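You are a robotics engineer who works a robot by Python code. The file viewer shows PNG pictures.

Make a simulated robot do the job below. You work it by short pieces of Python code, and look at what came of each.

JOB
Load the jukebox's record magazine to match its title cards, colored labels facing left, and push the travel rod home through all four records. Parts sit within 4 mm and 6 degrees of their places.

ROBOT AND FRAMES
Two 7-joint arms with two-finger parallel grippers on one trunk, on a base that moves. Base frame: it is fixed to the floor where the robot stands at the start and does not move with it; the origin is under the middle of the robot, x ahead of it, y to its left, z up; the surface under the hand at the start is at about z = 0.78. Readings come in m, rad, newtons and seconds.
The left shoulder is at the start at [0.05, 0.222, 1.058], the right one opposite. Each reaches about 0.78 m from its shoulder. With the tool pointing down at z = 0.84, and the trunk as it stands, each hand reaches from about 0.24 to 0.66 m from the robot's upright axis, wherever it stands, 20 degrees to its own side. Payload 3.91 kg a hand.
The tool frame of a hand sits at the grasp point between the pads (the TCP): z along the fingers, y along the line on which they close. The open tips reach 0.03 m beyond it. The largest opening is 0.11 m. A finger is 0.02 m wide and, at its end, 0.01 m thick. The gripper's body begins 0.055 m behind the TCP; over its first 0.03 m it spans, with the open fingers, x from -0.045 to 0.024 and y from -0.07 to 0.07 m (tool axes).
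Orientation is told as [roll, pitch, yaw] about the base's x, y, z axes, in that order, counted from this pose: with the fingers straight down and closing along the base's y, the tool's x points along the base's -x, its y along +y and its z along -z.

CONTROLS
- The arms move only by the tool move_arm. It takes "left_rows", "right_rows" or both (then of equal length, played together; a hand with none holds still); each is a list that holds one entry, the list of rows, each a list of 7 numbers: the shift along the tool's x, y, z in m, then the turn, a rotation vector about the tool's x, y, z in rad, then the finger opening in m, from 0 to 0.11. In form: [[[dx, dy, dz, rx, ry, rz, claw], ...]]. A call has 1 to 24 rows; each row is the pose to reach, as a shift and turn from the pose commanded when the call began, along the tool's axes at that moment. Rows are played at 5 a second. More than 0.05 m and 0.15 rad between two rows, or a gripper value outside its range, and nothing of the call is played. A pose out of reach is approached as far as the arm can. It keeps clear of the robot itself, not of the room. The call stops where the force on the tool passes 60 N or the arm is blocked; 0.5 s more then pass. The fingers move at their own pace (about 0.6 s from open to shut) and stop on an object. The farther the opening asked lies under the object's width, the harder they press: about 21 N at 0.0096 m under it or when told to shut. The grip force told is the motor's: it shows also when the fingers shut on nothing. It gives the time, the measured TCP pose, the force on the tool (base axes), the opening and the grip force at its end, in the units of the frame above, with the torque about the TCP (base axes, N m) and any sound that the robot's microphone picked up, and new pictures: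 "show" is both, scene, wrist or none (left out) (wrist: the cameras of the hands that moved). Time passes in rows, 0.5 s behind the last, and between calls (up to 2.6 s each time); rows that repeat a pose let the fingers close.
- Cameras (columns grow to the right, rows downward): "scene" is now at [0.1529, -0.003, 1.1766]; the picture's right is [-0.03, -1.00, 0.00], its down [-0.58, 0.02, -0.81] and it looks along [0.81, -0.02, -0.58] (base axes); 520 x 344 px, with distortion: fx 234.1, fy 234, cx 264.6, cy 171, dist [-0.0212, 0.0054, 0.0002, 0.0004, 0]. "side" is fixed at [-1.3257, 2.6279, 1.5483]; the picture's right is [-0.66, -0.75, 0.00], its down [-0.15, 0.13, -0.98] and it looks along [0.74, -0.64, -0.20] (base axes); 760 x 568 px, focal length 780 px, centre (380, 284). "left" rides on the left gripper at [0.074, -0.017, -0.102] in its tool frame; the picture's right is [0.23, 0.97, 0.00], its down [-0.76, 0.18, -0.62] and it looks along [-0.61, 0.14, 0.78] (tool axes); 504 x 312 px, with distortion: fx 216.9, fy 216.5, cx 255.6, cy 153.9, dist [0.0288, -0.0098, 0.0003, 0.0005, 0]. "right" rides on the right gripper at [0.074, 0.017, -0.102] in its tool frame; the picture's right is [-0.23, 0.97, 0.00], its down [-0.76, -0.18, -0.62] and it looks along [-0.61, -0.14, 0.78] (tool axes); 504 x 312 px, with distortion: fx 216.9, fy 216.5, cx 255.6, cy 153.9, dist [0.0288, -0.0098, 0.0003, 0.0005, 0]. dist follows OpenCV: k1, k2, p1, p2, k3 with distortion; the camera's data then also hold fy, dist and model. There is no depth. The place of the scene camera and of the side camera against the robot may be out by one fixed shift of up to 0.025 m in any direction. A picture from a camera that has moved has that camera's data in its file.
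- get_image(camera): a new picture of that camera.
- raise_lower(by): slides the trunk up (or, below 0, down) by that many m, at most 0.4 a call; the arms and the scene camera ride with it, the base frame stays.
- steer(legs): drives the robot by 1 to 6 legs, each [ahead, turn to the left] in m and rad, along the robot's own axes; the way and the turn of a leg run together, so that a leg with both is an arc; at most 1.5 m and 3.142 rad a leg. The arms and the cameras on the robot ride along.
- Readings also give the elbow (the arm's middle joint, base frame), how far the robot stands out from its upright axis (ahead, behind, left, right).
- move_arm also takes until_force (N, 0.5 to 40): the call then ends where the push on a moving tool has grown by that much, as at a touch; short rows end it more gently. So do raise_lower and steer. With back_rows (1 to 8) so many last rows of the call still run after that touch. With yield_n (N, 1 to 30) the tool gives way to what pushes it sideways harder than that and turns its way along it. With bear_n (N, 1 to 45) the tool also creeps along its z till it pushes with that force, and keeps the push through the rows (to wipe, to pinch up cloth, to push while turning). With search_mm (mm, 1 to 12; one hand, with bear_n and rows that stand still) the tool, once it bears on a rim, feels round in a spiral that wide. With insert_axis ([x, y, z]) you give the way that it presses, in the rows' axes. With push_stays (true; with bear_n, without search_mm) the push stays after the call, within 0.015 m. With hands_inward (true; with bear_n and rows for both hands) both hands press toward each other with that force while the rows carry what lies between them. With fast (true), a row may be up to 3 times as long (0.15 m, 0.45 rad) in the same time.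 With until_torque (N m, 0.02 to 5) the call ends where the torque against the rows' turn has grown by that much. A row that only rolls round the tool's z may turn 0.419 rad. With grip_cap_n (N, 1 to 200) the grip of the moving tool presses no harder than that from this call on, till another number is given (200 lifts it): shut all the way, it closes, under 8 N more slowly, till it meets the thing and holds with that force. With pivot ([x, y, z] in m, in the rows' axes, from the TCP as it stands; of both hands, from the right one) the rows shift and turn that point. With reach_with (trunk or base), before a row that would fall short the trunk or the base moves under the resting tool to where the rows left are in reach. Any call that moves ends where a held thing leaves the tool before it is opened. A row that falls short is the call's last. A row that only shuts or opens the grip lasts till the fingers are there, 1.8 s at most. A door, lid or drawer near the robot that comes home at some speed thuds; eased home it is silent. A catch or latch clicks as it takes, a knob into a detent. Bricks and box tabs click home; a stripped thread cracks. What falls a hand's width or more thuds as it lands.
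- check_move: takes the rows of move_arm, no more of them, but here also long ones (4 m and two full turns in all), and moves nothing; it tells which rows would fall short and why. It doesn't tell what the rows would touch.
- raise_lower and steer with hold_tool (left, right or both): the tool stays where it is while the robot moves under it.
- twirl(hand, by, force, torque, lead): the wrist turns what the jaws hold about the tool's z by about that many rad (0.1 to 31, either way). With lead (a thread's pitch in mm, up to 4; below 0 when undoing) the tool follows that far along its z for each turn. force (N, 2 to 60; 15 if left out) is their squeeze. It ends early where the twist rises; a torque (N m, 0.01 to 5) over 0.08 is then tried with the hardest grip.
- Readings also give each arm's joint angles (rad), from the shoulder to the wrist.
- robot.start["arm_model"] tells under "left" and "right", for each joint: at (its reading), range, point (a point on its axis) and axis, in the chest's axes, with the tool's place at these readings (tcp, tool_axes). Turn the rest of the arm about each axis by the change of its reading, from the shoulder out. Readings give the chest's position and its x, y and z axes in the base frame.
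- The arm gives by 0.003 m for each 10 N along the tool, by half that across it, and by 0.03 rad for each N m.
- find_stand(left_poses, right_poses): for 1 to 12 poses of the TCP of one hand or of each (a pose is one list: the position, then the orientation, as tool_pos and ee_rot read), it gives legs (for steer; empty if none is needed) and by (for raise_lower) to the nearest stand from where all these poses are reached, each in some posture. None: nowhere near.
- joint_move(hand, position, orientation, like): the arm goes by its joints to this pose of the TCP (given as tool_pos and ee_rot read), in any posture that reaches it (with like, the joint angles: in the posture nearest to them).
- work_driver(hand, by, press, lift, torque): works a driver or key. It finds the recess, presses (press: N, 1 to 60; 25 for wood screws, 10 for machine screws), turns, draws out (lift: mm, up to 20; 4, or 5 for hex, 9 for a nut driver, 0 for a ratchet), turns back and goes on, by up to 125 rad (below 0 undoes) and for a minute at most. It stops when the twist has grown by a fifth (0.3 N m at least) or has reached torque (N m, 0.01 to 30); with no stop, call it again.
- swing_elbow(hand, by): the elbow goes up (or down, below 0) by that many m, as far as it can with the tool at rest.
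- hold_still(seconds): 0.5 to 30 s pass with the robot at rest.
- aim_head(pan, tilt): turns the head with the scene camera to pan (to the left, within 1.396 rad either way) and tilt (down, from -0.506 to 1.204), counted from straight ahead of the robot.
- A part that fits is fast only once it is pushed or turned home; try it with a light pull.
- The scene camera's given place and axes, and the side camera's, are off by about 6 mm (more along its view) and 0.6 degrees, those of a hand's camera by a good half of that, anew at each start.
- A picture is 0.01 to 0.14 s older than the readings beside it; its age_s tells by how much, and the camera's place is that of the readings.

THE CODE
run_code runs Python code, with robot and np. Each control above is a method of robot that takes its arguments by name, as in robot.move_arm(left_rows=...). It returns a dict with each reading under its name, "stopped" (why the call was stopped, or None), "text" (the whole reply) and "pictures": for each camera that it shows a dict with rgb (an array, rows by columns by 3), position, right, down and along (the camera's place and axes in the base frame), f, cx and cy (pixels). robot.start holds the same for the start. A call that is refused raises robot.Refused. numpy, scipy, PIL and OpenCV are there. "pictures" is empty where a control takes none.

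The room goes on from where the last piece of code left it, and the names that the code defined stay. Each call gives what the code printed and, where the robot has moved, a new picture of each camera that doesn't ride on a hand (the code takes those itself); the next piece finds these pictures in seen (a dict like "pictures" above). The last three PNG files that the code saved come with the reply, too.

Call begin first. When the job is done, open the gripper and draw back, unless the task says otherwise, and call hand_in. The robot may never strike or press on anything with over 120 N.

Request:
begin()

```text
The code runs in /workdir/runs/start0.
clock: 0.0
left_tool_pos: [0.4131, 0.2271, 1.0247]
left_ee_rot: [-0.003, 0.0, -0.001]
left_ft_force: [-0.1, 0.6, 0.5]
left_wrist_torque: [0.03, -0.02, -0.04]
left_finger_gap: 0.11
left_grip_force: 0.1
left_joint angles: [1.688, 0.857, -1.185, 1.794, 1.766, -2.011, 0.997]
left_elbow: [0.2587, 0.4349, 1.0932]
right_tool_pos: [0.3855, -0.1204, 1.1018]
right_ee_rot: [0.001, 0.0, -0.004]
right_ft_force: [0.0, -0.2, -0.3]
right_wrist_torque: [0.02, 0.03, 0.04]
right_finger_gap: 0.1102
right_grip_force: 0.1
right_joint angles: [1.984, 0.557, -1.309, 1.677, -1.136, 1.984, -1.878]
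right_elbow: [0.2902, -0.3613, 1.1698]
trunk travel left (down, up): [-0.3, 0.182]
robot x, y, heading: [-0.0011, -0.0005, -0.005]
stands out: [0.461, 0.293, 0.505, 0.43]
chest position: [-0.0002, 0.0001, 1.0581]
chest axes: [[1.0, 0.0, 0.0], [0.0, 1.0, 0.0], [0.0, 0.0, 1.0]]
head pan, tilt: [-0.026, 0.62]
at 0 s; pictures: scene, side
```

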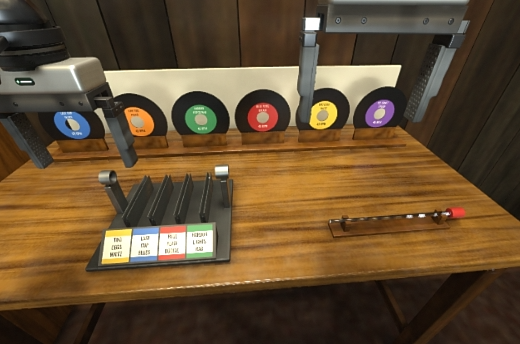

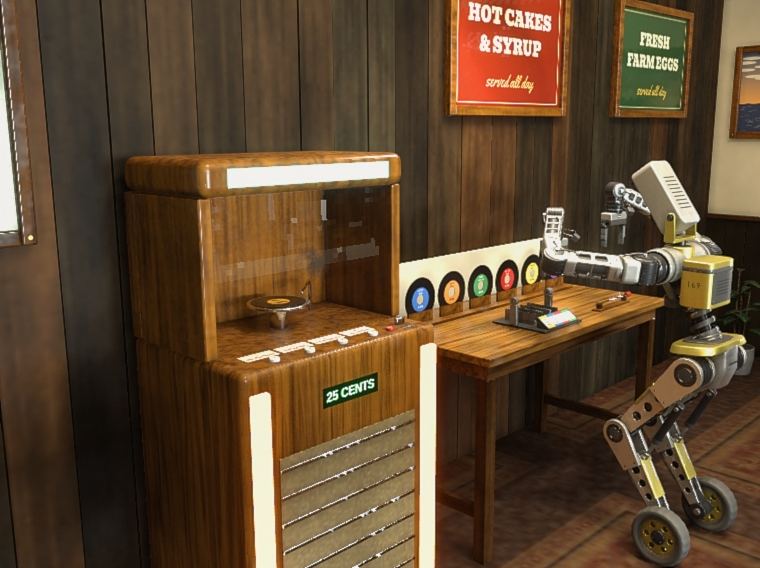

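```python
import numpy as np, cv2
from PIL import Image
print(robot.start.keys())
for k,v in robot.start['pictures'].items():
    print(k,{a:b for a,b in v.items() if a!='rgb'})
def save(p,name,s=3,box=None):
    a=p['rgb'] if isinstance(p,dict) else p
    if box: a=a[box[1]:box[3],box[0]:box[2]]
    Image.fromarray(a).resize((int(a.shape[1]*s),int(a.shape[0]*s)),Image.LANCZOS).save(name)
save(robot.start['pictures']['scene'],'a.png',3)
L=robot.get_image(camera='left');R=robot.get_image(camera='right')
print(L.keys()); print(L['text'])
save(L['pictures']['left'],'b.png',2);save(R['pictures']['right'],'c.png',2)
print(robot.start['arm_model'])
```

```text
dict_keys(['stopped', 'text', 'clock', 'left_tool_pos', 'left_ee_rot', 'left_ft_force', 'left_wrist_torque', 'left_finger_gap', 'left_grip_force', 'left_joint angles', 'left_elbow', 'right_tool_pos', 'right_ee_rot', 'right_ft_force', 'right_wrist_torque', 'right_finger_gap', 'right_grip_force', 'right_joint angles', 'right_elbow', 'trunk travel left (down, up)', 'robot x, y, heading', 'stands out', 'chest position', 'chest axes', 'head pan, tilt', 'pictures', 'arm_model'])
scene {'position': array([ 0.1529, -0.003 ,  1.1766]), 'right': array([-0.0261, -0.9997,  0.    ]), 'down': array([-0.5812,  0.0151, -0.8136]), 'along': array([ 0.8134, -0.0212, -0.5814]), 'f': 234.1, 'cx': 264.6, 'cy': 171.0, 'fy': 234.0, 'dist': array([-0.0212,  0.0054,  0.0002,  0.0004,  0.    ]), 'model': 'radial', 'age_s': 0.118}
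right {'position': array([ 0.313, -0.103,  1.204]), 'right': array([ 2.272e-01,  9.738e-01, -9.000e-04]), 'down': array([ 0.7617, -0.1772,  0.6232]), 'along': array([ 0.6068, -0.1424, -0.7821]), 'f': 216.9, 'cx': 255.6, 'cy': 153.9, 'fy': 216.5, 'dist': array([ 0.0288, -0.0098,  0.0003,  0.0005,  0.    ]), 'model': 'radial', 'age_s': 0.126}
left {'position': array([0.3411, 0.2108, 1.129 ]), 'right': array([-0.2266,  0.974 , -0.0012]), 'down': array([0.7622, 0.1781, 0.6223]), 'along': array([ 0.6063,  0.1401, -0.7828]), 'f': 216.9, 'cx': 255.6, 'cy': 153.9, 'fy': 216.5, 'dist': array([ 0.0288, -0.0098,  0.0003,  0.0005,  0.    ]), 'model': 'radial', 'age_s': 0.122}
side {'position': array([-1.3257,  2.6279,  1.5483]), 'right': array([-0.657 , -0.7539,  0.    ]), 'down': array([-0.1489,  0.1298, -0.9803]), 'along': array([ 0.739 , -0.6441, -0.1975]), 'f': 780.3, 'cx': 380.0, 'cy': 284.0, 'age_s': 0.113}
dict_keys(['stopped', 'text', 'taken', 'pictures'])
taken
{'left': {'at': [1.68704, 0.85661, -1.18578, 1.79472, 1.76645, -2.0101, 0.99728], 'range': [[-1.15192, 2.96706], [-0.40143, 2.56563], [-2.56563, 2.56563], [0.03491, 2.51327], [-2.86234, 2.86234], [-2.00713, 2.00713], [-3.00197, 3.00197]], 'point': [[0.05, 0.1578, 0.0], [0.05, 0.2222, 0.0], [0.1081, 0.2897, 0.0068], [0.2567, 0.435, 0.0317], [0.3175, 0.377, 0.0745], [0.4137, 0.2282, 0.1579], [0.4137, 0.2281, 0.1029]], 'axis': [[0.0, -1.0, 0.0], [-0.116, 0.0, 0.9933], [-0.6506, -0.7556, -0.076], [0.3893, -0.246, -0.8876], [-0.4913, 0.7597, -0.426], [-0.8399, -0.5427, 0.001], [0.0004, 0.0012, 1.0]], 'slides': [False, False, False, False, False, False, False], 'tcp': [0.4137, 0.228, -0.0321], 'tool_axes': [[-1.0, -0.0001, 0.0004], [-0.0001, 1.0, -0.0012], [-0.0004, -0.0012, -1.0]]}, 'right': {'at': [1.98409, 0.55641, -1.3097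, 1.67744, -1.13586, 1.98392, -1.8785], 'range': [[-1.15192, 2.96706], [-0.40143, 2.56563], [-2.56563, 2.56563], [0.03491, 2.51327], [-2.86234, 2.86234], [-2.00713, 2.00713], [-3.00197, 3.00197]], 'point': [[0.05, -0.1578, 0.0], [0.05, -0.2222, 0.0], [0.1194, -0.2694, 0.0304], [0.2887, -0.363, 0.1103], [0.3306, -0.2914, 0.1551], [0.3852, -0.1206, 0.234], [0.3853, -0.1206, 0.179]], 'axis': [[0.0, -1.0, 0.0], [0.4016, 0.0, -0.9158], [0.7777, -0.5281, 0.341], [-0.5128, -0.2192, 0.83], [0.2788, 0.8719, 0.4025], [-0.9524, 0.3047, -0.0004], [0.0007, 0.0009, -1.0]], 'slides': [False, False, False, False, False, False, False], 'tcp': [0.3854, -0.1205, 0.044], 'tool_axes': [[-1.0, 0.002, -0.0007], [0.002, 1.0, 0.0009], [0.0007, 0.0009, -1.0]]}}
at 0 s; pictures: a.png, b.png, c.png
```

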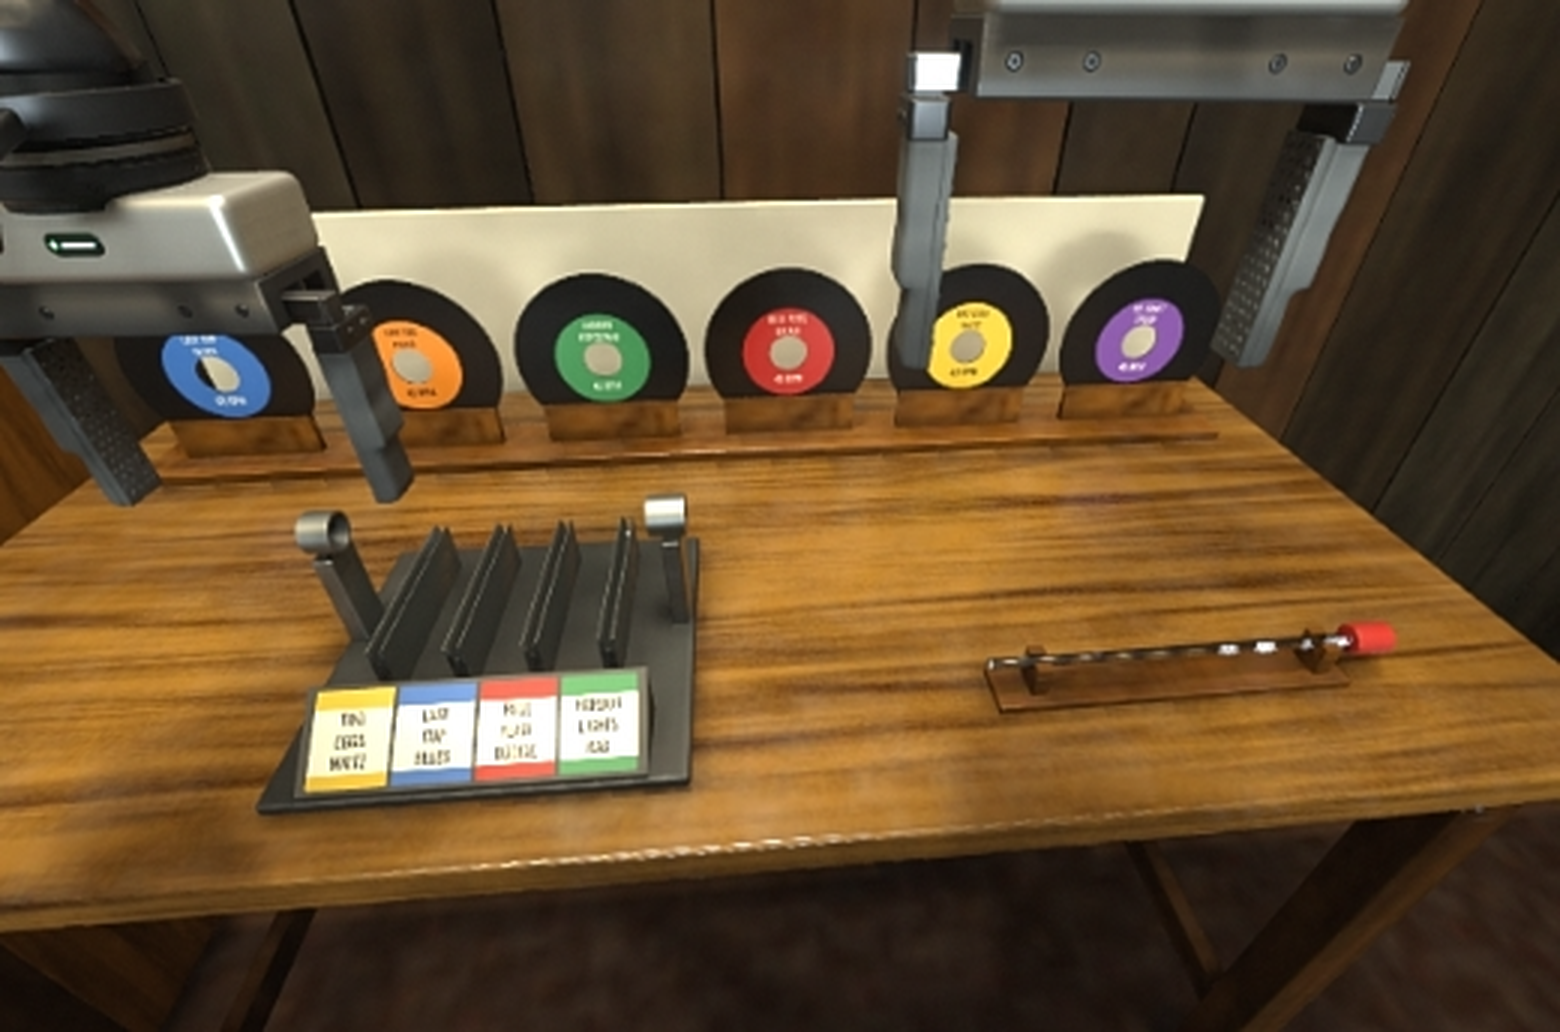

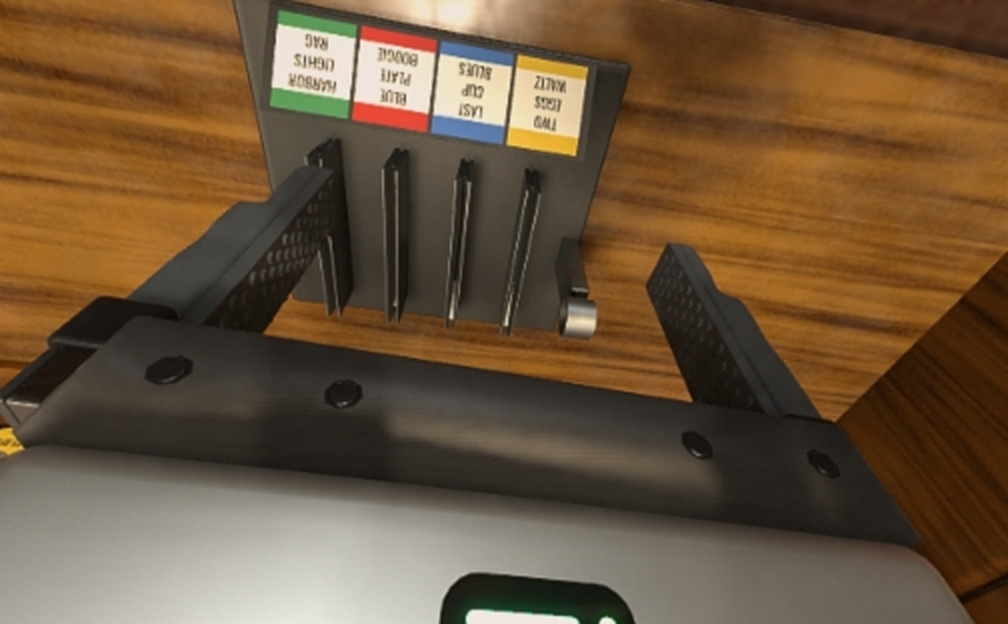

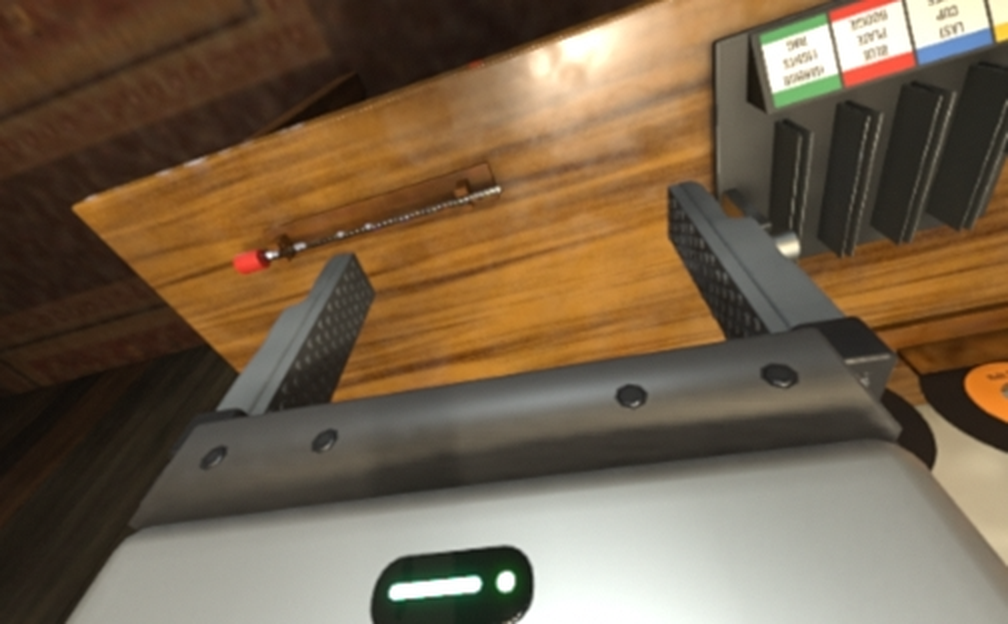

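```python
from scipy.spatial.transform import Rotation as Rot
def Kd(p):
    K=np.array([[p['f'],0,p['cx']],[0,p.get('fy',p['f']),p['cy']],[0,0,1.]])
    return K,np.array(p.get('dist',np.zeros(5)),float)
def camR(p): return np.array([p['right'],p['down'],p['along']]).T
def ray(p,u,v):
    K,d=Kd(p)
    x,y=cv2.undistortPoints(np.array([[[u,v]]],float),K,d)[0,0]
    r=camR(p)@np.array([x,y,1.]); return np.array(p['position']),r/np.linalg.norm(r)
def hit(p,u,v,val,ax=2):
    o,r=ray(p,u,v); return o+r*(val-o[ax])/r[ax]
def proj(p,X):
    X=np.atleast_2d(X); K,d=Kd(p)
    Y=(X-p['position'])@camR(p)
    return cv2.projectPoints(Y.astype(float),np.zeros(3),np.zeros(3),K,d)[0][:,0]
def tri(obs):
    A=np.zeros((3,3));b=np.zeros(3);rs=[]
    for p,u,v in obs:
        o,r=ray(p,u,v);M=np.eye(3)-np.outer(r,r);A+=M;b+=M@o;rs.append((o,M))
    X=np.linalg.solve(A,b)
    return X,[round(float(np.linalg.norm(M@(X-o)))*1000,1) for o,M in rs]
np.set_printoptions(precision=4,suppress=True)
S0=robot.start['pictures']['scene'];L0=L['pictures']['left'];R0=R['pictures']['right'];SD=robot.start['pictures']['side']
print('mag corners',[hit(S0,u/3,v/3,0.78) for u,v in [(257,812),(690,785),(700,540)]])
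print('table edge',[hit(S0,u/3,v/3,0.78) for u,v in [(0,905),(1500,775),(1200,385)]])
print('rack',[hit(S0,u/3,v/3,0.78) for u,v in [(160,485),(1217,440)]])
print('ring L',tri([(S0,322/3,532/3),(L0,578/2,318/2)]))
print('ring R',tri([(S0,665/3,513/3),(R0,785/2,245/2)]))
print('knob',tri([(S0,1370/3,637/3),(R0,250/2,262/2)]))
print('tip',tri([(S0,990/3,664/3),(R0,499/2,189/2)]))
for n,(u,v),(a,b) in [('blue',(220,372),(419,298)),('orange',(410,365),(452,291)),('green',(602,358),(481,284)),('red',(788,351),(508,277)),('yellow',(968,347),(532,272))]:
    print(n,tri([(S0,u/3,v/3),(SD,a,b)]))
save(SD,'a.png',4,(380,200,680,380))
```

```text
mag corners [array([0.4007, 0.3204, 0.78  ]), array([0.4141, 0.0558, 0.78  ]), array([0.6672, 0.0701, 0.78  ])]
table edge [array([0.3473, 0.4304, 0.78  ]), array([ 0.4053, -0.4652,  0.78  ]), array([ 0.9837, -0.5593,  0.78  ])]
rack [array([0.7756, 0.6438, 0.78  ]), array([ 0.8391, -0.5059,  0.78  ])]
ring L (array([0.5178, 0.2955, 0.9033]), [3.6, 3.6])
ring R (array([0.538 , 0.0713, 0.9003]), [3.1, 3.1])
knob (array([ 0.4913, -0.4222,  0.8189]), [1.4, 1.4])
tip (array([ 0.4748, -0.1486,  0.8161]), [4.4, 4.4])
blue (array([0.8176, 0.5567, 0.89  ]), [2.9, 2.9])
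orange (array([0.822 , 0.3667, 0.8916]), [2.2, 2.2])
green (array([0.8347, 0.176 , 0.8922]), [3.5, 3.5])
red (array([ 0.8456, -0.0145,  0.895 ]), [5.4, 5.4])
yellow (array([ 0.8643, -0.2075,  0.8906]), [6.1, 6.1])
at 0 s; pictures: a.png
```

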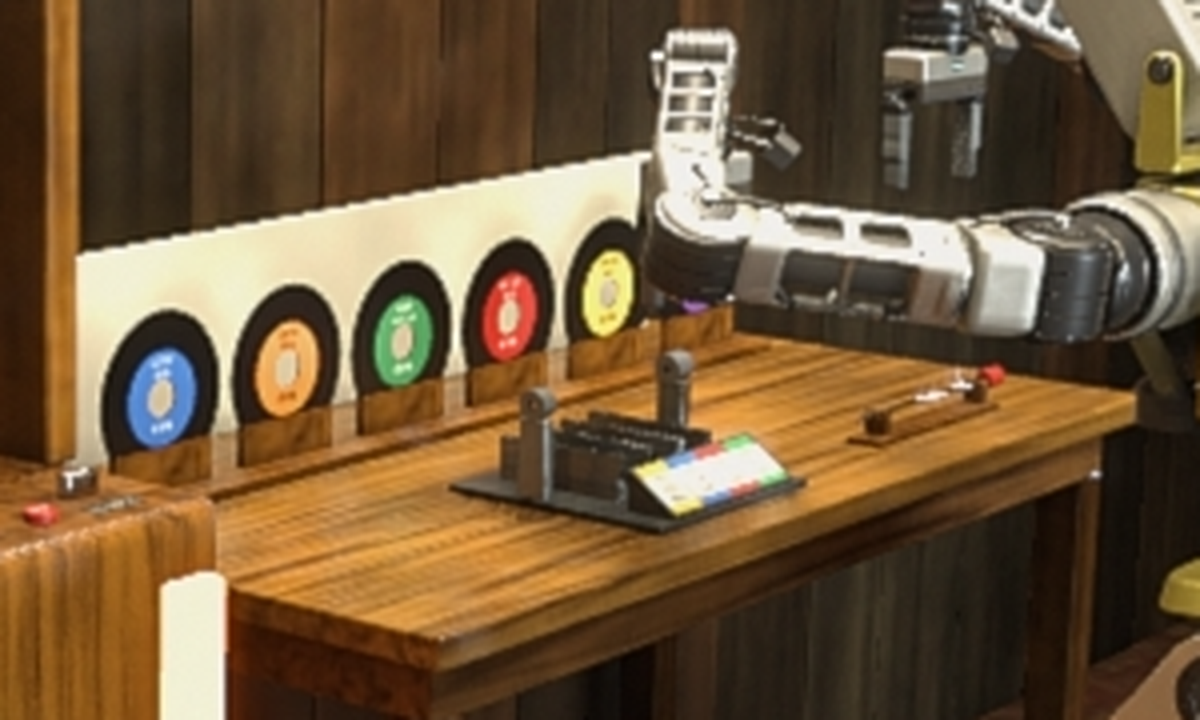

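```python
save(SD,'a.png',3,(460,140,760,568))
for n,P in [('blue',(0.8176,0.5567)),('green',(0.8347,0.176)),('red',(0.8456,-0.0145)),('yellow',(0.86,-0.2075))]:
    for h in ['left','right']:
        for yaw in [1.63,-1.51]:
            try:
                r=robot.find_stand(**{h+'_poses':[[P[0],P[1],0.96,0,0,yaw],[P[0],P[1],1.06,0,0,yaw]]})
                print(n,h,yaw,r['text'])
            except Exception as e: print(n,h,e)
```

```text
blue left 1.63 legs: [[0.0, 1.107], [0.3354, 0.0], [0.0, -1.63]]
by: 0.0
blue left -1.51 legs: [[0.0, 1.107], [0.3354, 0.0], [0.0, -1.63]]
by: 0.0
blue right 1.63 legs: [[0.0, 1.107], [0.3354, 0.0], [0.0, 0.464]]
by: 0.1
blue right -1.51 legs: [[0.0, 1.107], [0.3354, 0.0], [0.0, 0.464]]
by: 0.1
green left 1.63 legs: [[0.0, 0.464], [0.1677, 0.0], [0.0, -1.511]]
by: 0.0
green left -1.51 legs: [[0.0, 0.464], [0.1677, 0.0], [0.0, -1.511]]
by: 0.0
green right 1.63 legs: [[0.0, 0.464], [0.1677, 0.0], [0.0, 1.107]]
by: 0.1
green right -1.51 legs: [[0.0, 0.464], [0.1677, 0.0], [0.0, 1.107]]
by: 0.1
red left 1.63 legs: [[0.15, 0.0], [0.0, -1.571]]
by: 0.1
red left -1.51 legs: [[0.15, 0.0], [0.0, -1.571]]
by: 0.1
red right 1.63 legs: [[0.0, -0.464], [0.1677, 0.0], [0.0, 2.035]]
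by: 0.1
red right -1.51 legs: [[0.0, -0.464], [0.1677, 0.0], [0.0, 2.035]]
by: 0.1
yellow left 1.63 legs: [[0.0, -0.983], [0.2704, 0.0], [0.0, -0.065]]
by: 0.1
yellow left -1.51 legs: [[0.0, -0.983], [0.2704, 0.0], [0.0, -0.065]]
by: 0.1
yellow right 1.63 legs: [[0.0, -0.785], [0.2121, 0.0], [0.0, 1.833]]
by: 0.0
yellow right -1.51 legs: [[0.0, -0.785], [0.2121, 0.0], [0.0, 1.833]]
by: 0.0
at 0 s; pictures: scene, side, a.png
```

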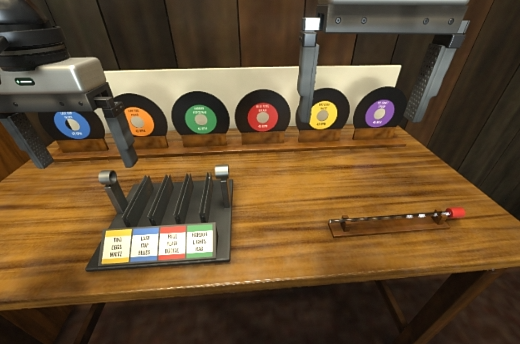

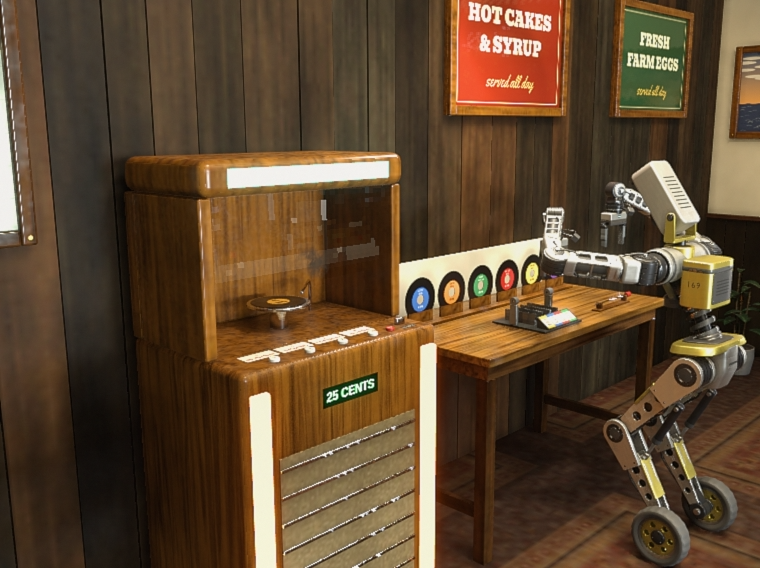

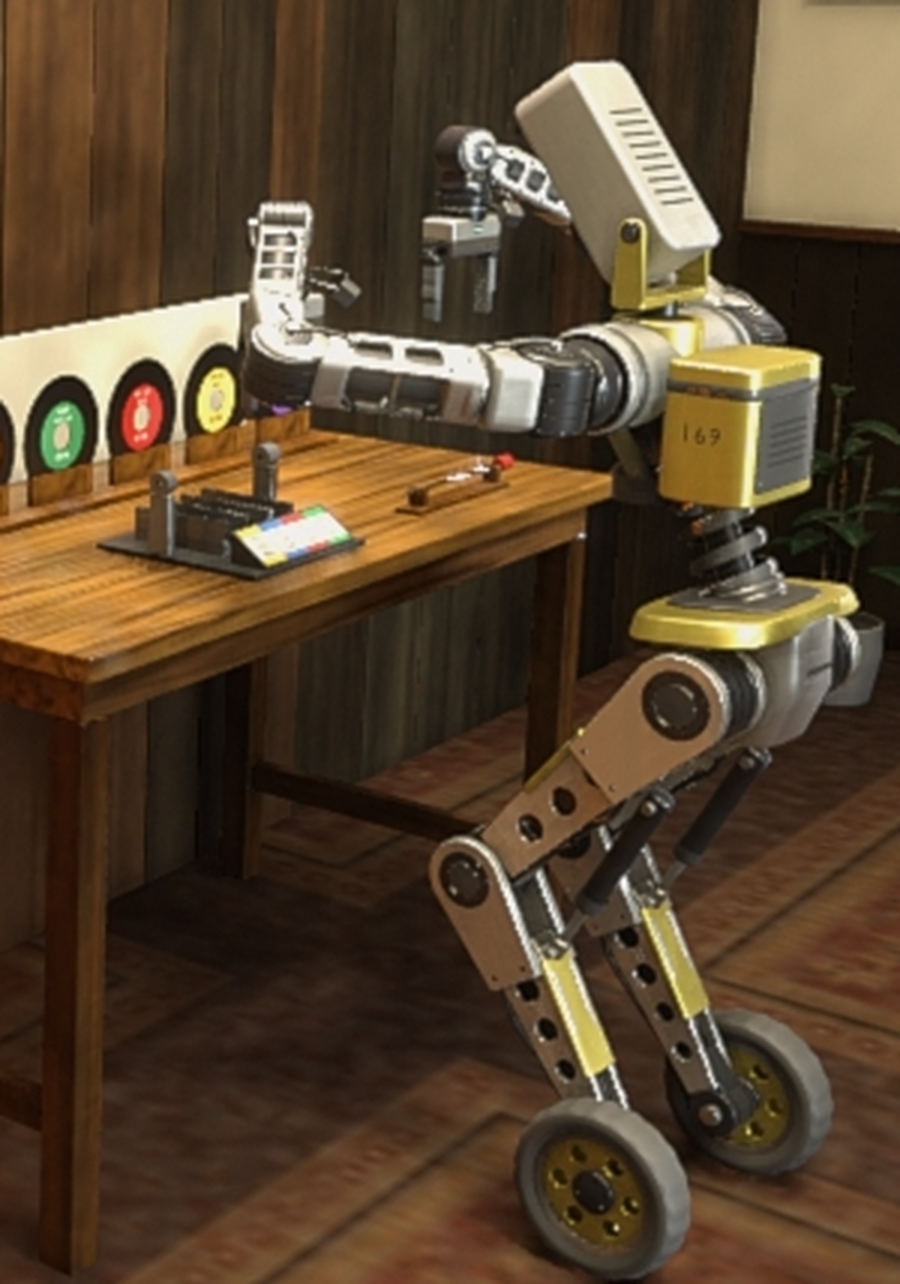

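```python
for n,(u,v),y in [('hub',(592,1190),0.28),('knee',(462,880),0.24),('kneefront',(430,870),0.24),('hip',(680,703),0.24),('plate front',(632,625),0.17),('plate back',(755,640),0.19),('chestfront',(612,470),0.0),('thigh',(580,735),0.2)]:
    print(n,hit(SD,460+u/3,140+v/3,y,1))
print('table corner',hit(SD,460+88/3,140+655/3,0.78),hit(SD,460+612/3,140+472/3,0.78))
print('leg',hit(SD,460+80/3,140+1270/3,0.0))
print('apron',hit(SD,460+85/3,140+722/3,0.69,1))
print('board top', hit(SD,400,263,0.87,0), tri([(S0,1203/3,195/3),(SD,545,237)]))
print('jukebox',hit(SD,436,325,0.9))
```

```text
hub [-0.0917  0.28    0.1587]
knee [0.1248 0.24   0.4605]
kneefront [0.1692 0.24   0.4597]
hip [-0.1295  0.24    0.7458]
plate front [-0.0299  0.17    0.8   ]
plate back [-0.1835  0.19    0.8203]
chestfront [0.1009 0.     0.9363]
thigh [0.0078 0.2    0.6648]
table corner [0.3456 0.6803 0.78  ] [ 0.4577 -0.6578  0.78  ]
leg [0.3566 0.6497 0.    ]
apron [0.3388 0.69   0.7047]
board top [0.87   0.6114 1.0309] (array([ 1.0295, -0.5104,  1.0086]), [4.2, 4.2])
jukebox [0.4552 0.8279 0.9   ]
at 0 s; pictures: none, as the robot has not moved
```

```python
RZ=np.diag([-1.,1,-1])
ST=dict(robot.start)
def upd(r):
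    for k,v in r.items():
        if k not in('pictures',): ST[k]=v
    return r
def rpy2R(e): return Rot.from_euler('xyz',e).as_matrix()@RZ
def R2rpy(Rm): return Rot.from_matrix(Rm@RZ).as_euler('xyz')
def pose(h): return np.array(ST[h+'_tool_pos'],float),rpy2R(ST[h+'_ee_rot'])
GAP={'left':0.11,'right':0.11}
def mkrows(h,P,e=None,gap=None,step=0.03,astep=0.12,minn=1):
    p,Rm=pose(h)
    Rt=Rm if e is None else (rpy2R(e) if np.shape(e)==(3,) else e)
    d=Rm.T@(np.array(P,float)-p); w=Rot.from_matrix(Rm.T@Rt).as_rotvec()
    n=max(minn,int(np.ceil(np.linalg.norm(d)/step)),int(np.ceil(np.linalg.norm(w)/astep)))
    g=GAP[h] if gap is None else gap
    return [[*map(float,d*(i+1)/n),*map(float,w*(i+1)/n),float(g)] for i in range(n)]
def rep(h):
    print(h,'t',ST['clock'],'pos',np.array(ST[h+'_tool_pos']),'rot',np.array(ST[h+'_ee_rot']),'F',ST[h+'_ft_force'],'T',ST[h+'_wrist_torque'],'gap',ST[h+'_finger_gap'],'grip',ST[h+'_grip_force'],'stopped',ST['stopped'],{k:v for k,v in ST.items() if 'sound' in k})
def go(h,P,e=None,gap=None,step=0.03,astep=0.12,hold=0,quiet=False,**kw):
    if gap is not None: GAP[h]=gap
    for it in range(5):
        rows=mkrows(h,P,e,None,step,astep)
        more=len(rows)>24-hold
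        rows=rows[:24-hold]
        if not more: rows+= [rows[-1]]*hold
        for k in [k for k in ST if 'sound' in k]: del ST[k]
        r=upd(robot.move_arm(**{h+'_rows':[rows]},**kw))
        if r['stopped'] or not more: break
    if not quiet or r['stopped']: rep(h)
    return r
def chk(h,P,e=None):
    rows=mkrows(h,P,e,None,0.05,0.15)
    if len(rows)>24: rows=rows[1::2]+[rows[-1]]
    return robot.check_move(**{h+'_rows':[rows[:24]]})['text']
def cam(c):
    p=robot.get_image(camera=c)['pictures'][c]
    if c in('left','right'): p['tp'],p['tR']=pose(c)
    p['base']=list(ST['robot x, y, heading'])
    return p
print(chk('left',[0.50,0.2,0.97],[0,0,0]))
r=go('left',[0.50,0.20,0.975],[0,0,0]);print(r['text'])
V={}
V['l1']=cam('left');save(V['l1'],'a.png',3)
```

```text
every row is in reach
left t 1.3 pos [0.4988 0.202  0.975 ] rot [-0.003  0.001 -0.001] F [0.4, 0.1, -0.2] T [-0.02, -0.01, 0.02] gap 0.11 grip 0.1 stopped None {}
clock: 1.3
left_tool_pos: [0.4988, 0.202, 0.975]
left_ee_rot: [-0.003, 0.001, -0.001]
left_ft_force: [0.4, 0.1, -0.2]
left_wrist_torque: [-0.02, -0.01, 0.02]
left_finger_gap: 0.11
left_grip_force: 0.1
left_joint angles: [1.737, 0.672, -1.473, 1.463, 1.684, -1.785, 0.81]
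left_elbow: [0.2912, 0.3918, 1.1012]
right_tool_pos: [0.3854, -0.1203, 1.102]
right_ee_rot: [0.0, -0.002, -0.004]
right_ft_force: [-0.8, 1.4, -0.1]
right_wrist_torque: [0.01, 0.02, -0.01]
right_finger_gap: 0.1102
right_grip_force: 0.1
right_joint angles: [1.983, 0.557, -1.311, 1.681, -1.138, 1.983, -1.878]
right_elbow: [0.2896, -0.3624, 1.1664]
left joints allow a turn about the tool's z of: [3.665, -2.094]
trunk travel left (down, up): [-0.3, 0.182]
robot x, y, heading: [-0.0011, -0.0005, -0.005]
stands out: [0.548, 0.293, 0.457, 0.43]
chest position: [-0.0001, 0.0008, 1.0592]
chest axes: [[1.0, 0.0, 0.0001], [0.0, 1.0, -0.0001], [-0.0001, 0.0001, 1.0]]
head pan, tilt: [-0.026, 0.62]
at 1 s; pictures: scene, side, a.png
```

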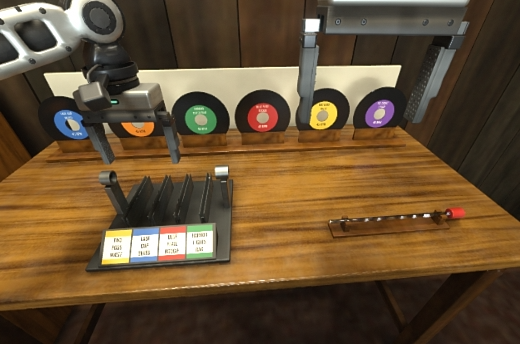

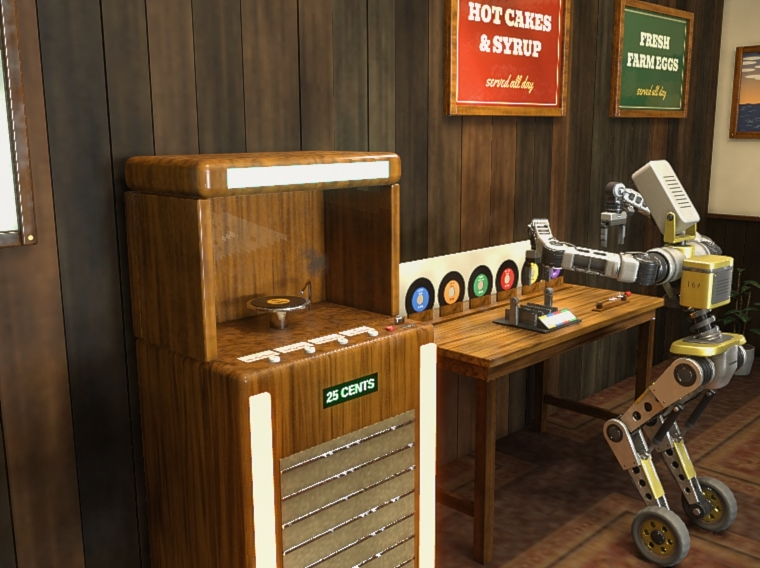

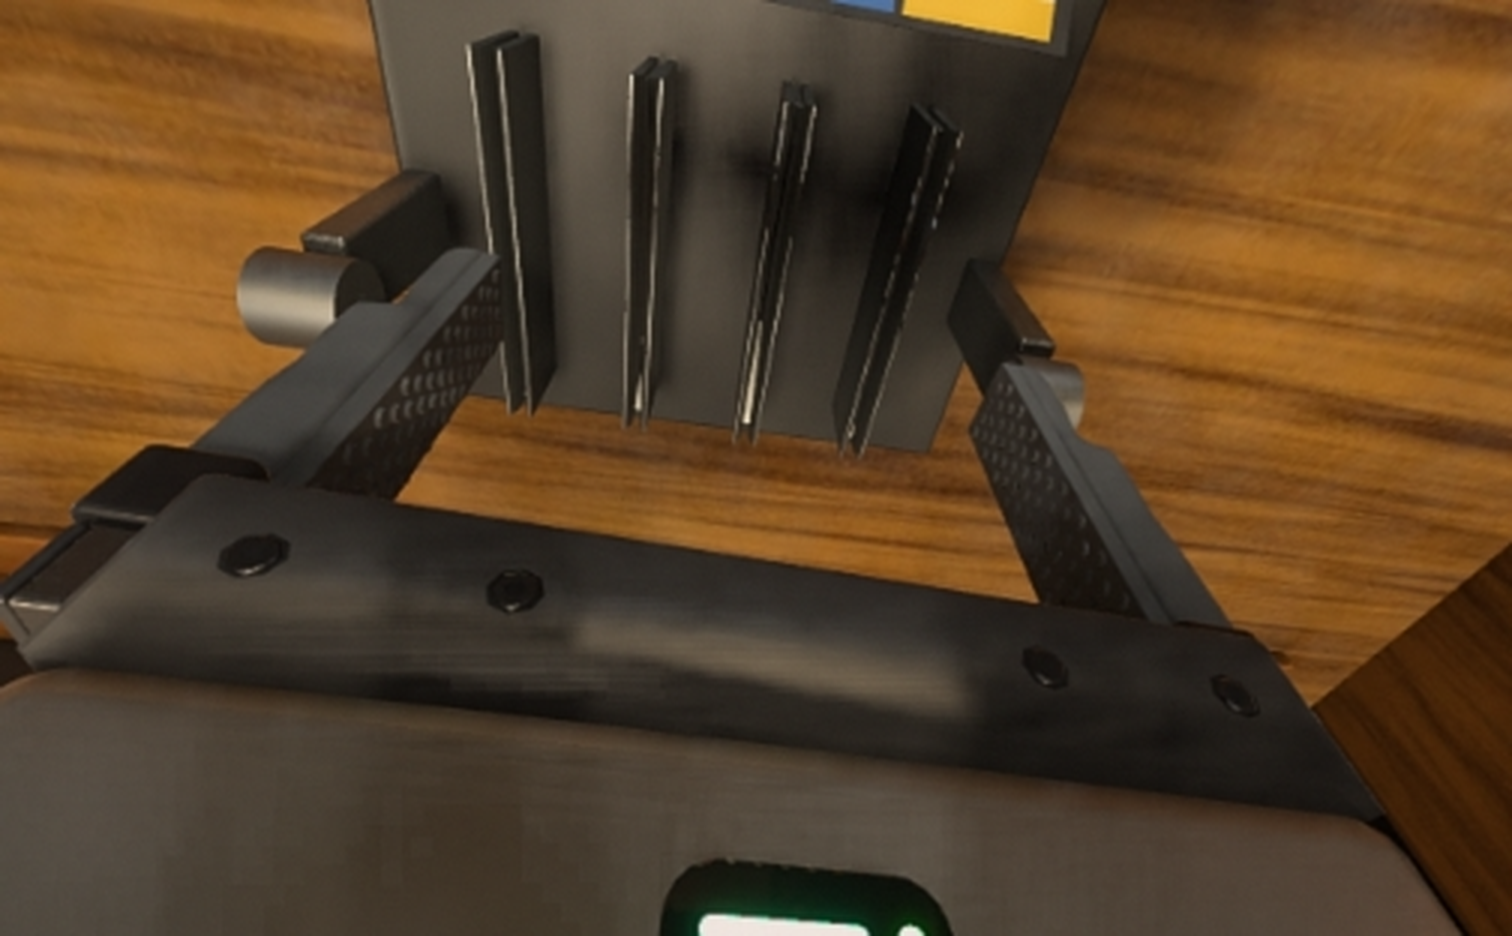

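```python
views=[([0.46,0.17,1.00],[0,0,0.06]),([0.46,0.25,1.00],[0,0,0.06]),([0.47,0.2,0.99],[0,0,0.8]),([0.49,0.18,1.0],[0,0,1.6]),([0.48,0.2,0.99],[0,0,-0.8]),([0.49,0.2,1.0],[0,0,-1.5]),([0.52,0.2,1.0],[0,0,-2.3]),([0.53,0.2,1.0],[0,0,-3.05]),([0.49,0.2,1.0],[0,0,-1.5]),([0.47,0.2,0.99],[0,0,0.0])]
for i,(P,e) in enumerate(views):
    c=chk('left',P,e)
    if 'every row' not in c: print(i,c); continue
    r=go('left',P,e,hold=1)
    if r['stopped']: break
    V['l%d'%(i+2)]=cam('left')
def montage(keys,name,s=1.5,cols=2,D=None):
    D=D or V
    ims=[cv2.resize(D[k]['rgb'],None,fx=s,fy=s,interpolation=cv2.INTER_CUBIC) for k in keys]
    for im,k in zip(ims,keys): cv2.putText(im,k,(5,im.shape[0]-8),0,0.8,(255,0,0),2)
    while len(ims)%cols: ims.append(ims[0]*0)
    Image.fromarray(np.vstack([np.hstack(ims[i:i+cols]) for i in range(0,len(ims),cols)])).save(name)
ks=list(V);print(ks)
montage(ks[1:7],'a.png');montage(ks[7:],'b.png')
```

```text
left t 2.2 pos [0.461  0.1705 1.0006] rot [ 0.005 -0.002  0.062] F [-0.4, -0.5, -0.7] T [0.02, -0.01, 0.04] gap 0.11 grip 0.1 stopped None {}
left t 3.3 pos [0.4601 0.2486 0.9993] rot [ 0.004 -0.001  0.061] F [-0.2, 0.2, -0.3] T [-0.01, 0.01, -0.01] gap 0.11 grip 0.0 stopped None {}
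left t 5.2 pos [0.4696 0.1982 0.9913] rot [-0.002  0.001  0.797] F [0.3, 0.3, -0.2] T [0.02, 0.02, -0.03] gap 0.11 grip 0.1 stopped None {}
left t 7.0 pos [0.49   0.1806 0.9997] rot [0.004 0.002 1.605] F [0.3, 1.0, -0.2] T [0.03, -0.01, -0.02] gap 0.11 grip 0.1 stopped None {}
left t 11.5 pos [0.4819 0.2006 0.9893] rot [-0.001 -0.002 -0.804] F [0.3, -0.5, 0.8] T [-0.01, 0.02, 0.0] gap 0.11 grip 0.1 stopped None {}
left t 13.1 pos [0.4884 0.1995 1.0004] rot [ 0.003  0.005 -1.501] F [0.5, -0.8, 0.0] T [0.01, 0.02, -0.01] gap 0.11 grip 0.1 stopped None {}
left t 15.0 pos [0.5198 0.2017 1.0012] rot [-0.003 -0.004 -2.298] F [-0.2, 0.0, 0.0] T [-0.01, 0.0, -0.05] gap 0.11 grip 0.0 stopped None {}
left t 17.0 pos [0.5315 0.1982 0.9982] rot [ 0.004  0.001 -3.055] F [-1.0, 0.3, -0.8] T [0.0, 0.0, 0.01] gap 0.11 grip 0.1 stopped None {}
left t 20.0 pos [0.4896 0.2004 1.0017] rot [ 0.005  0.004 -1.494] F [-0.4, 0.0, 0.0] T [0.02, -0.03, 0.03] gap 0.11 grip 0.1 stopped None {}
left t 23.1 pos [0.4695 0.2007 0.9885] rot [0.001 0.003 0.003] F [-0.2, 0.0, -0.9] T [0.0, 0.01, 0.0] gap 0.11 grip 0.1 stopped None {}
['l1', 'l2', 'l3', 'l4', 'l5', 'l6', 'l7', 'l8', 'l9', 'l10', 'l11']
at 23 s; pictures: scene, side, a.png, b.png
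```

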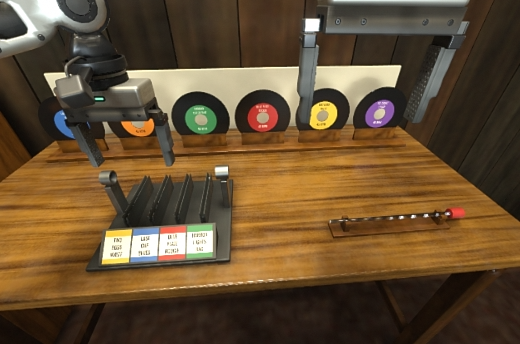

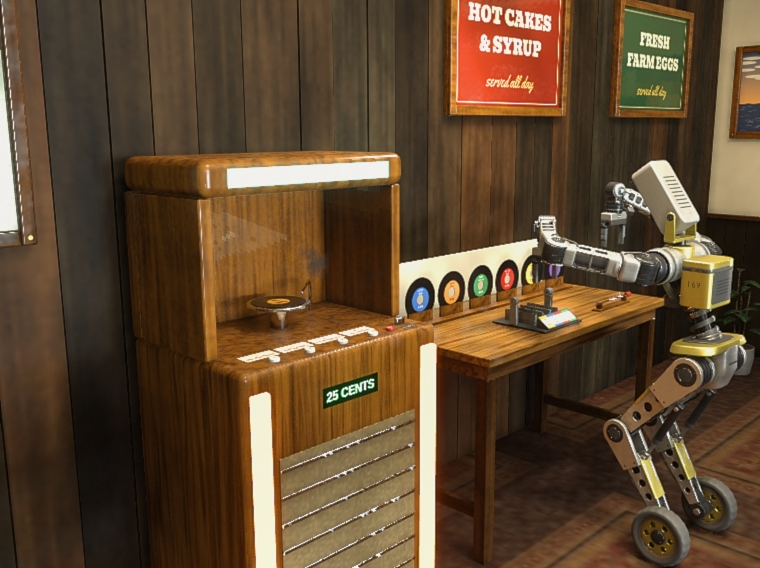

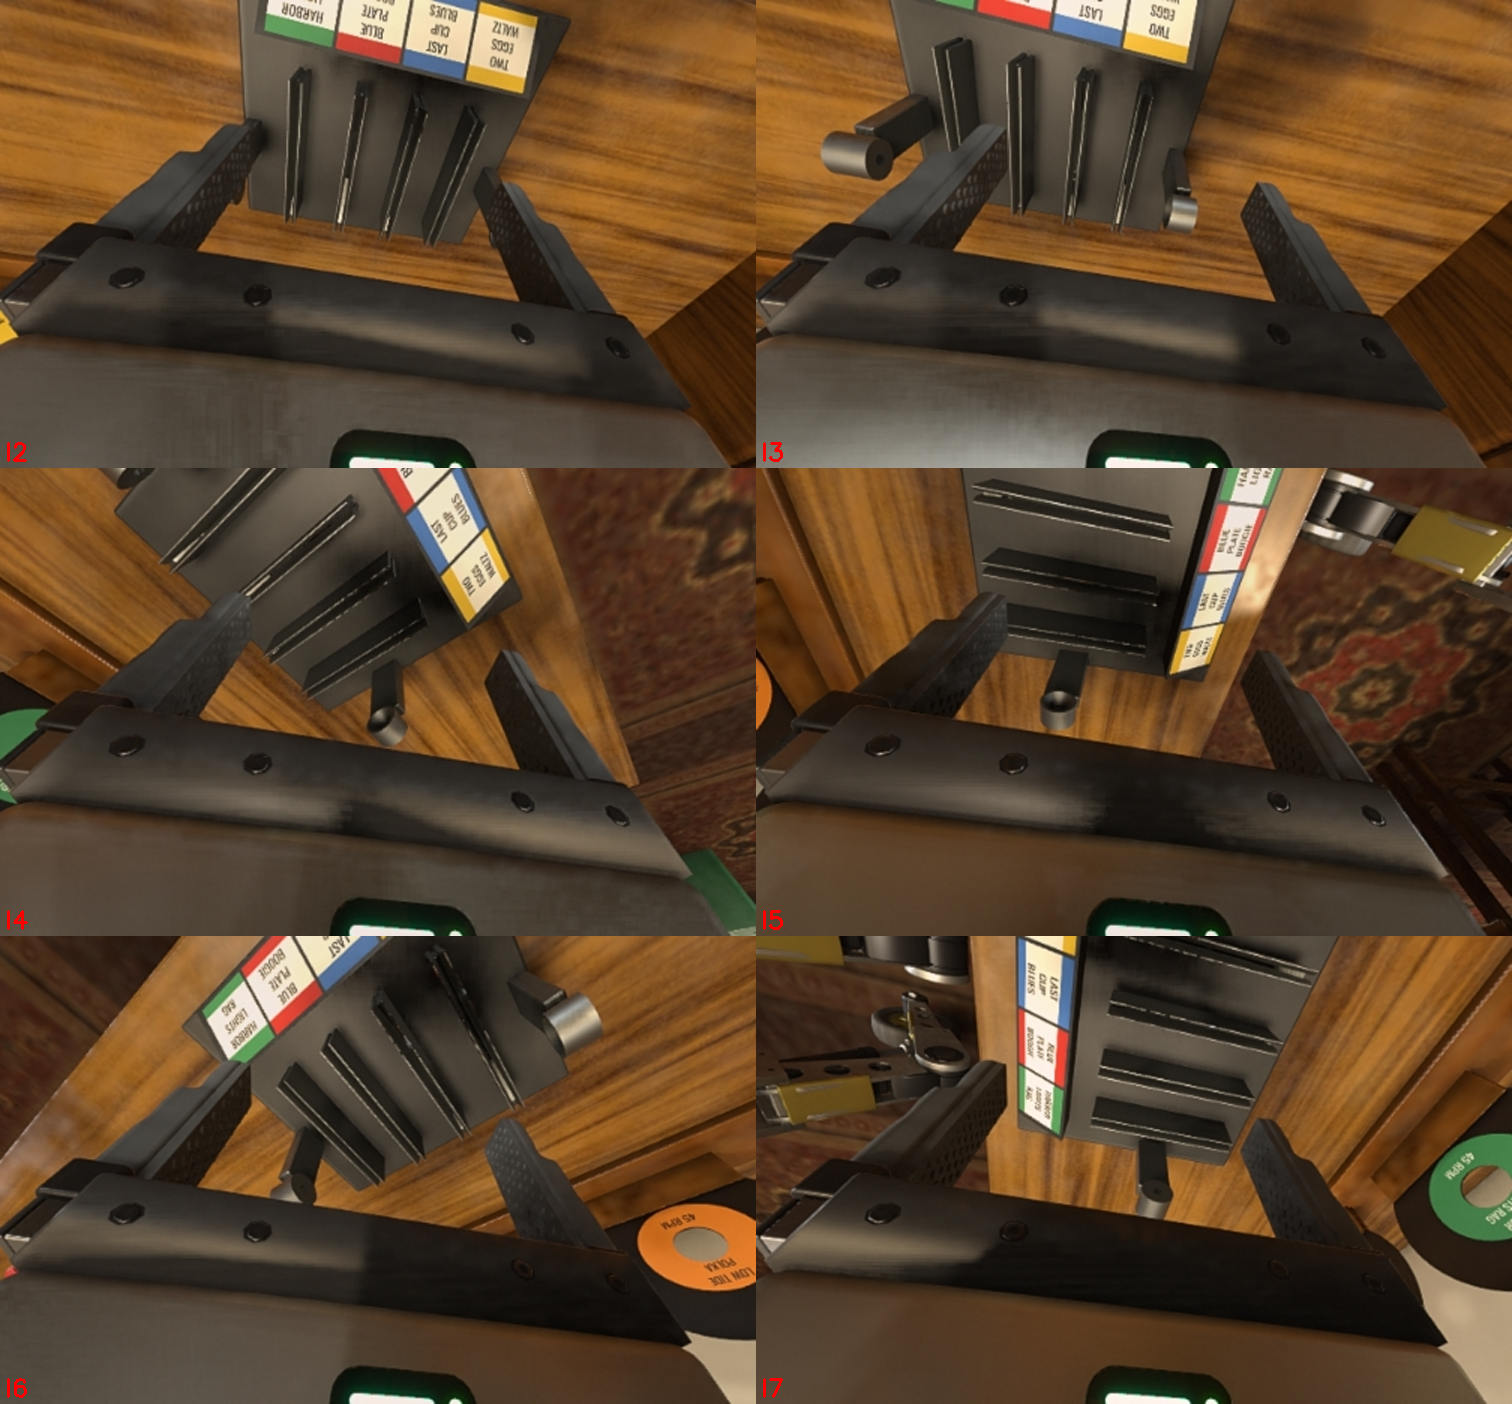

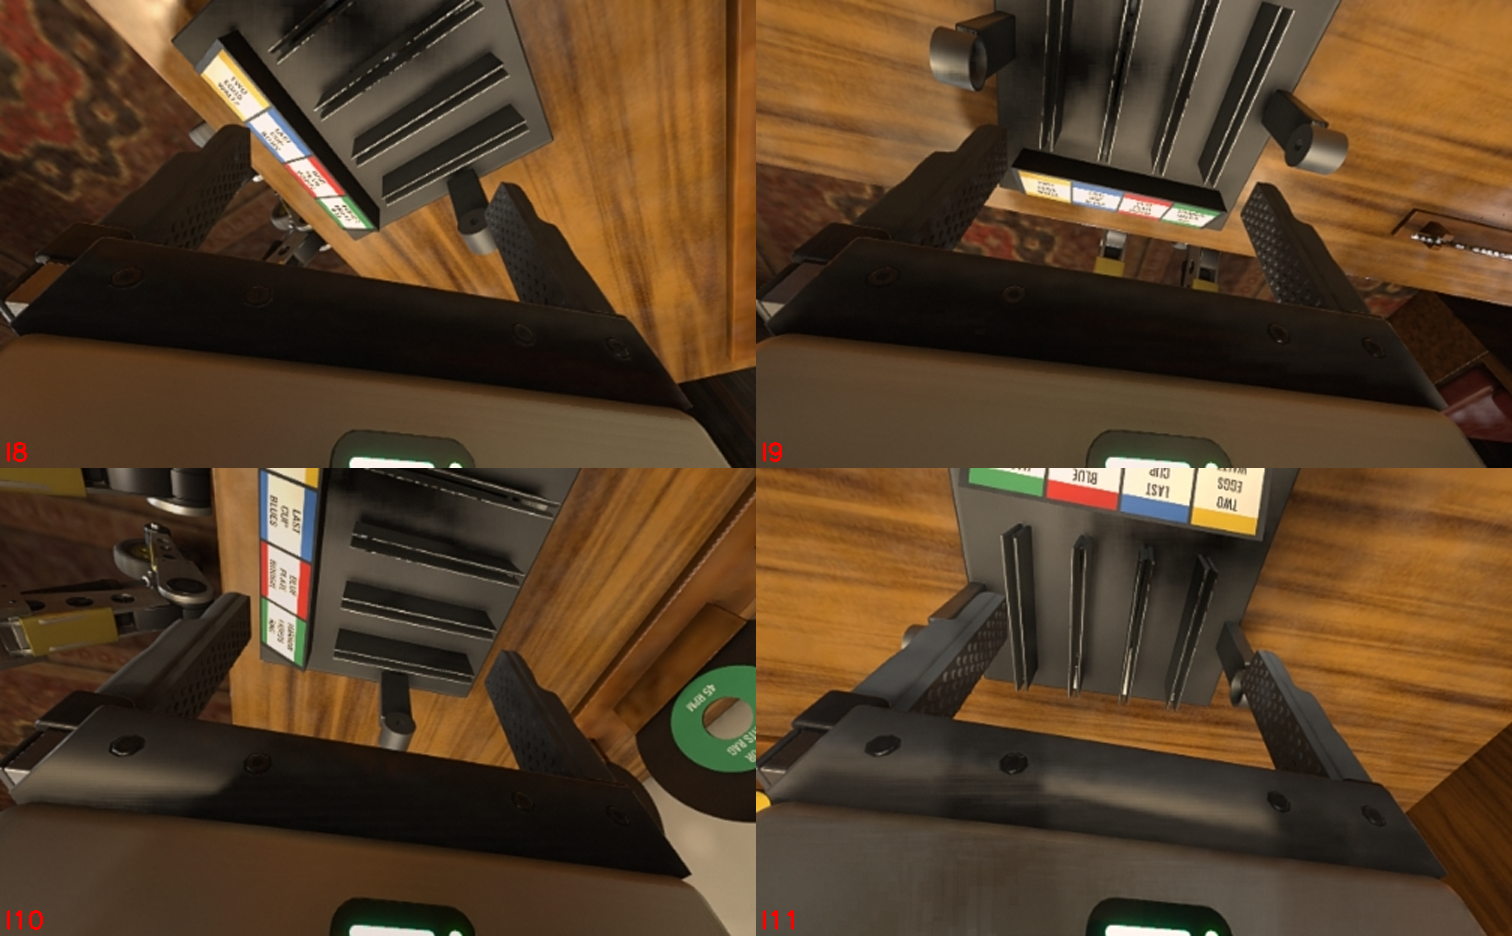

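```python
V['l0']=L0; V['l0']['tp']=np.array(robot.start['left_tool_pos']);V['l0']['tR']=rpy2R(robot.start['left_ee_rot'])
for k,p in V.items():
    print(k,p['tR'].T@(p['position']-p['tp']),Rot.from_matrix(p['tR'].T@camR(p)).as_rotvec())
# card corners from montage
def mm(k,x,y,col,row): return (V[k],(x-756*col+0.5)/1.5-0.5,(y-468*row+0.5)/1.5-0.5)
A=tri([mm('l2',524,94,0,0),mm('l11',1255,535,1,1),mm('l4',470,623,0,1),mm('l5',1171,671,1,1),mm('l8',221,52,0,0)]);print(A)
B=tri([mm('l2',265,29,0,0),mm('l11',969,485,1,1),mm('l10',303,668,0,1),mm('l7',1062,1134,1,2)]);print(B)
C=tri([mm('l2',537,14,0,0),mm('l4',509,577,0,1),mm('l5',1207,675,1,1),mm('l8',201,74,0,0)]);print(C)
def rect(p,O,ex,ey,w,h,res):
    gx,gy=np.meshgrid(np.arange(w)*res,np.arange(h)*res)
    X=O+gx[...,None]*ex+gy[...,None]*ey
    uv=proj(p,X.reshape(-1,3)).reshape(h,w,2).astype(np.float32)
    z=((X-p['position'])@p['along'])
    nrm=np.linalg.norm(X-p['position'],axis=-1)
    uv[z/nrm<0.5]=-10
    return cv2.remap(p['rgb'],uv[...,0],uv[...,1],cv2.INTER_CUBIC),uv
ims=[rect(V[k],np.array([0.75,0.5,0.78]),np.array([0,-1,0]),np.array([-1,0,0]),500,350,0.0012)[0] for k in V]
Image.fromarray(np.vstack([np.hstack(ims[i:i+3]) for i in range(0,12,3)])).save('a.png')
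```

```text
l1 [ 0.0716 -0.0162 -0.103 ] [-0.5691 -0.4471  1.2877]
l2 [ 0.0741 -0.0167 -0.1028] [-0.5673 -0.4513  1.2873]
l3 [ 0.0719 -0.0172 -0.1025] [-0.5663 -0.4515  1.2871]
l4 [ 0.0719 -0.0184 -0.1019] [-0.5662 -0.4509  1.2868]
l5 [ 0.0733 -0.0182 -0.1021] [-0.5678 -0.4513  1.2875]
l6 [ 0.0753 -0.0152 -0.1029] [-0.5628 -0.45    1.2863]
l7 [ 0.0744 -0.016  -0.1026] [-0.5681 -0.4503  1.2871]
l8 [ 0.0745 -0.0162 -0.1014] [-0.5686 -0.451   1.2869]
l9 [ 0.0751 -0.0186 -0.1039] [-0.5671 -0.4487  1.2862]
l10 [ 0.0744 -0.0167 -0.103 ] [-0.5678 -0.4499  1.2872]
l11 [ 0.0724 -0.0165 -0.1034] [-0.5642 -0.4515  1.2882]
l0 [ 0.072  -0.0167 -0.1043] [-0.5682 -0.4484  1.2877]
(array([0.431 , 0.2798, 0.8279]), [0.8, 1.2, 2.4, 3.6, 5.0])
(array([0.446 , 0.0776, 0.8256]), [0.5, 2.3, 1.4, 2.3])
(array([0.3842, 0.2786, 0.7974]), [6.7, 5.7, 8.9, 1.9])
at 23 s; pictures: a.png
```

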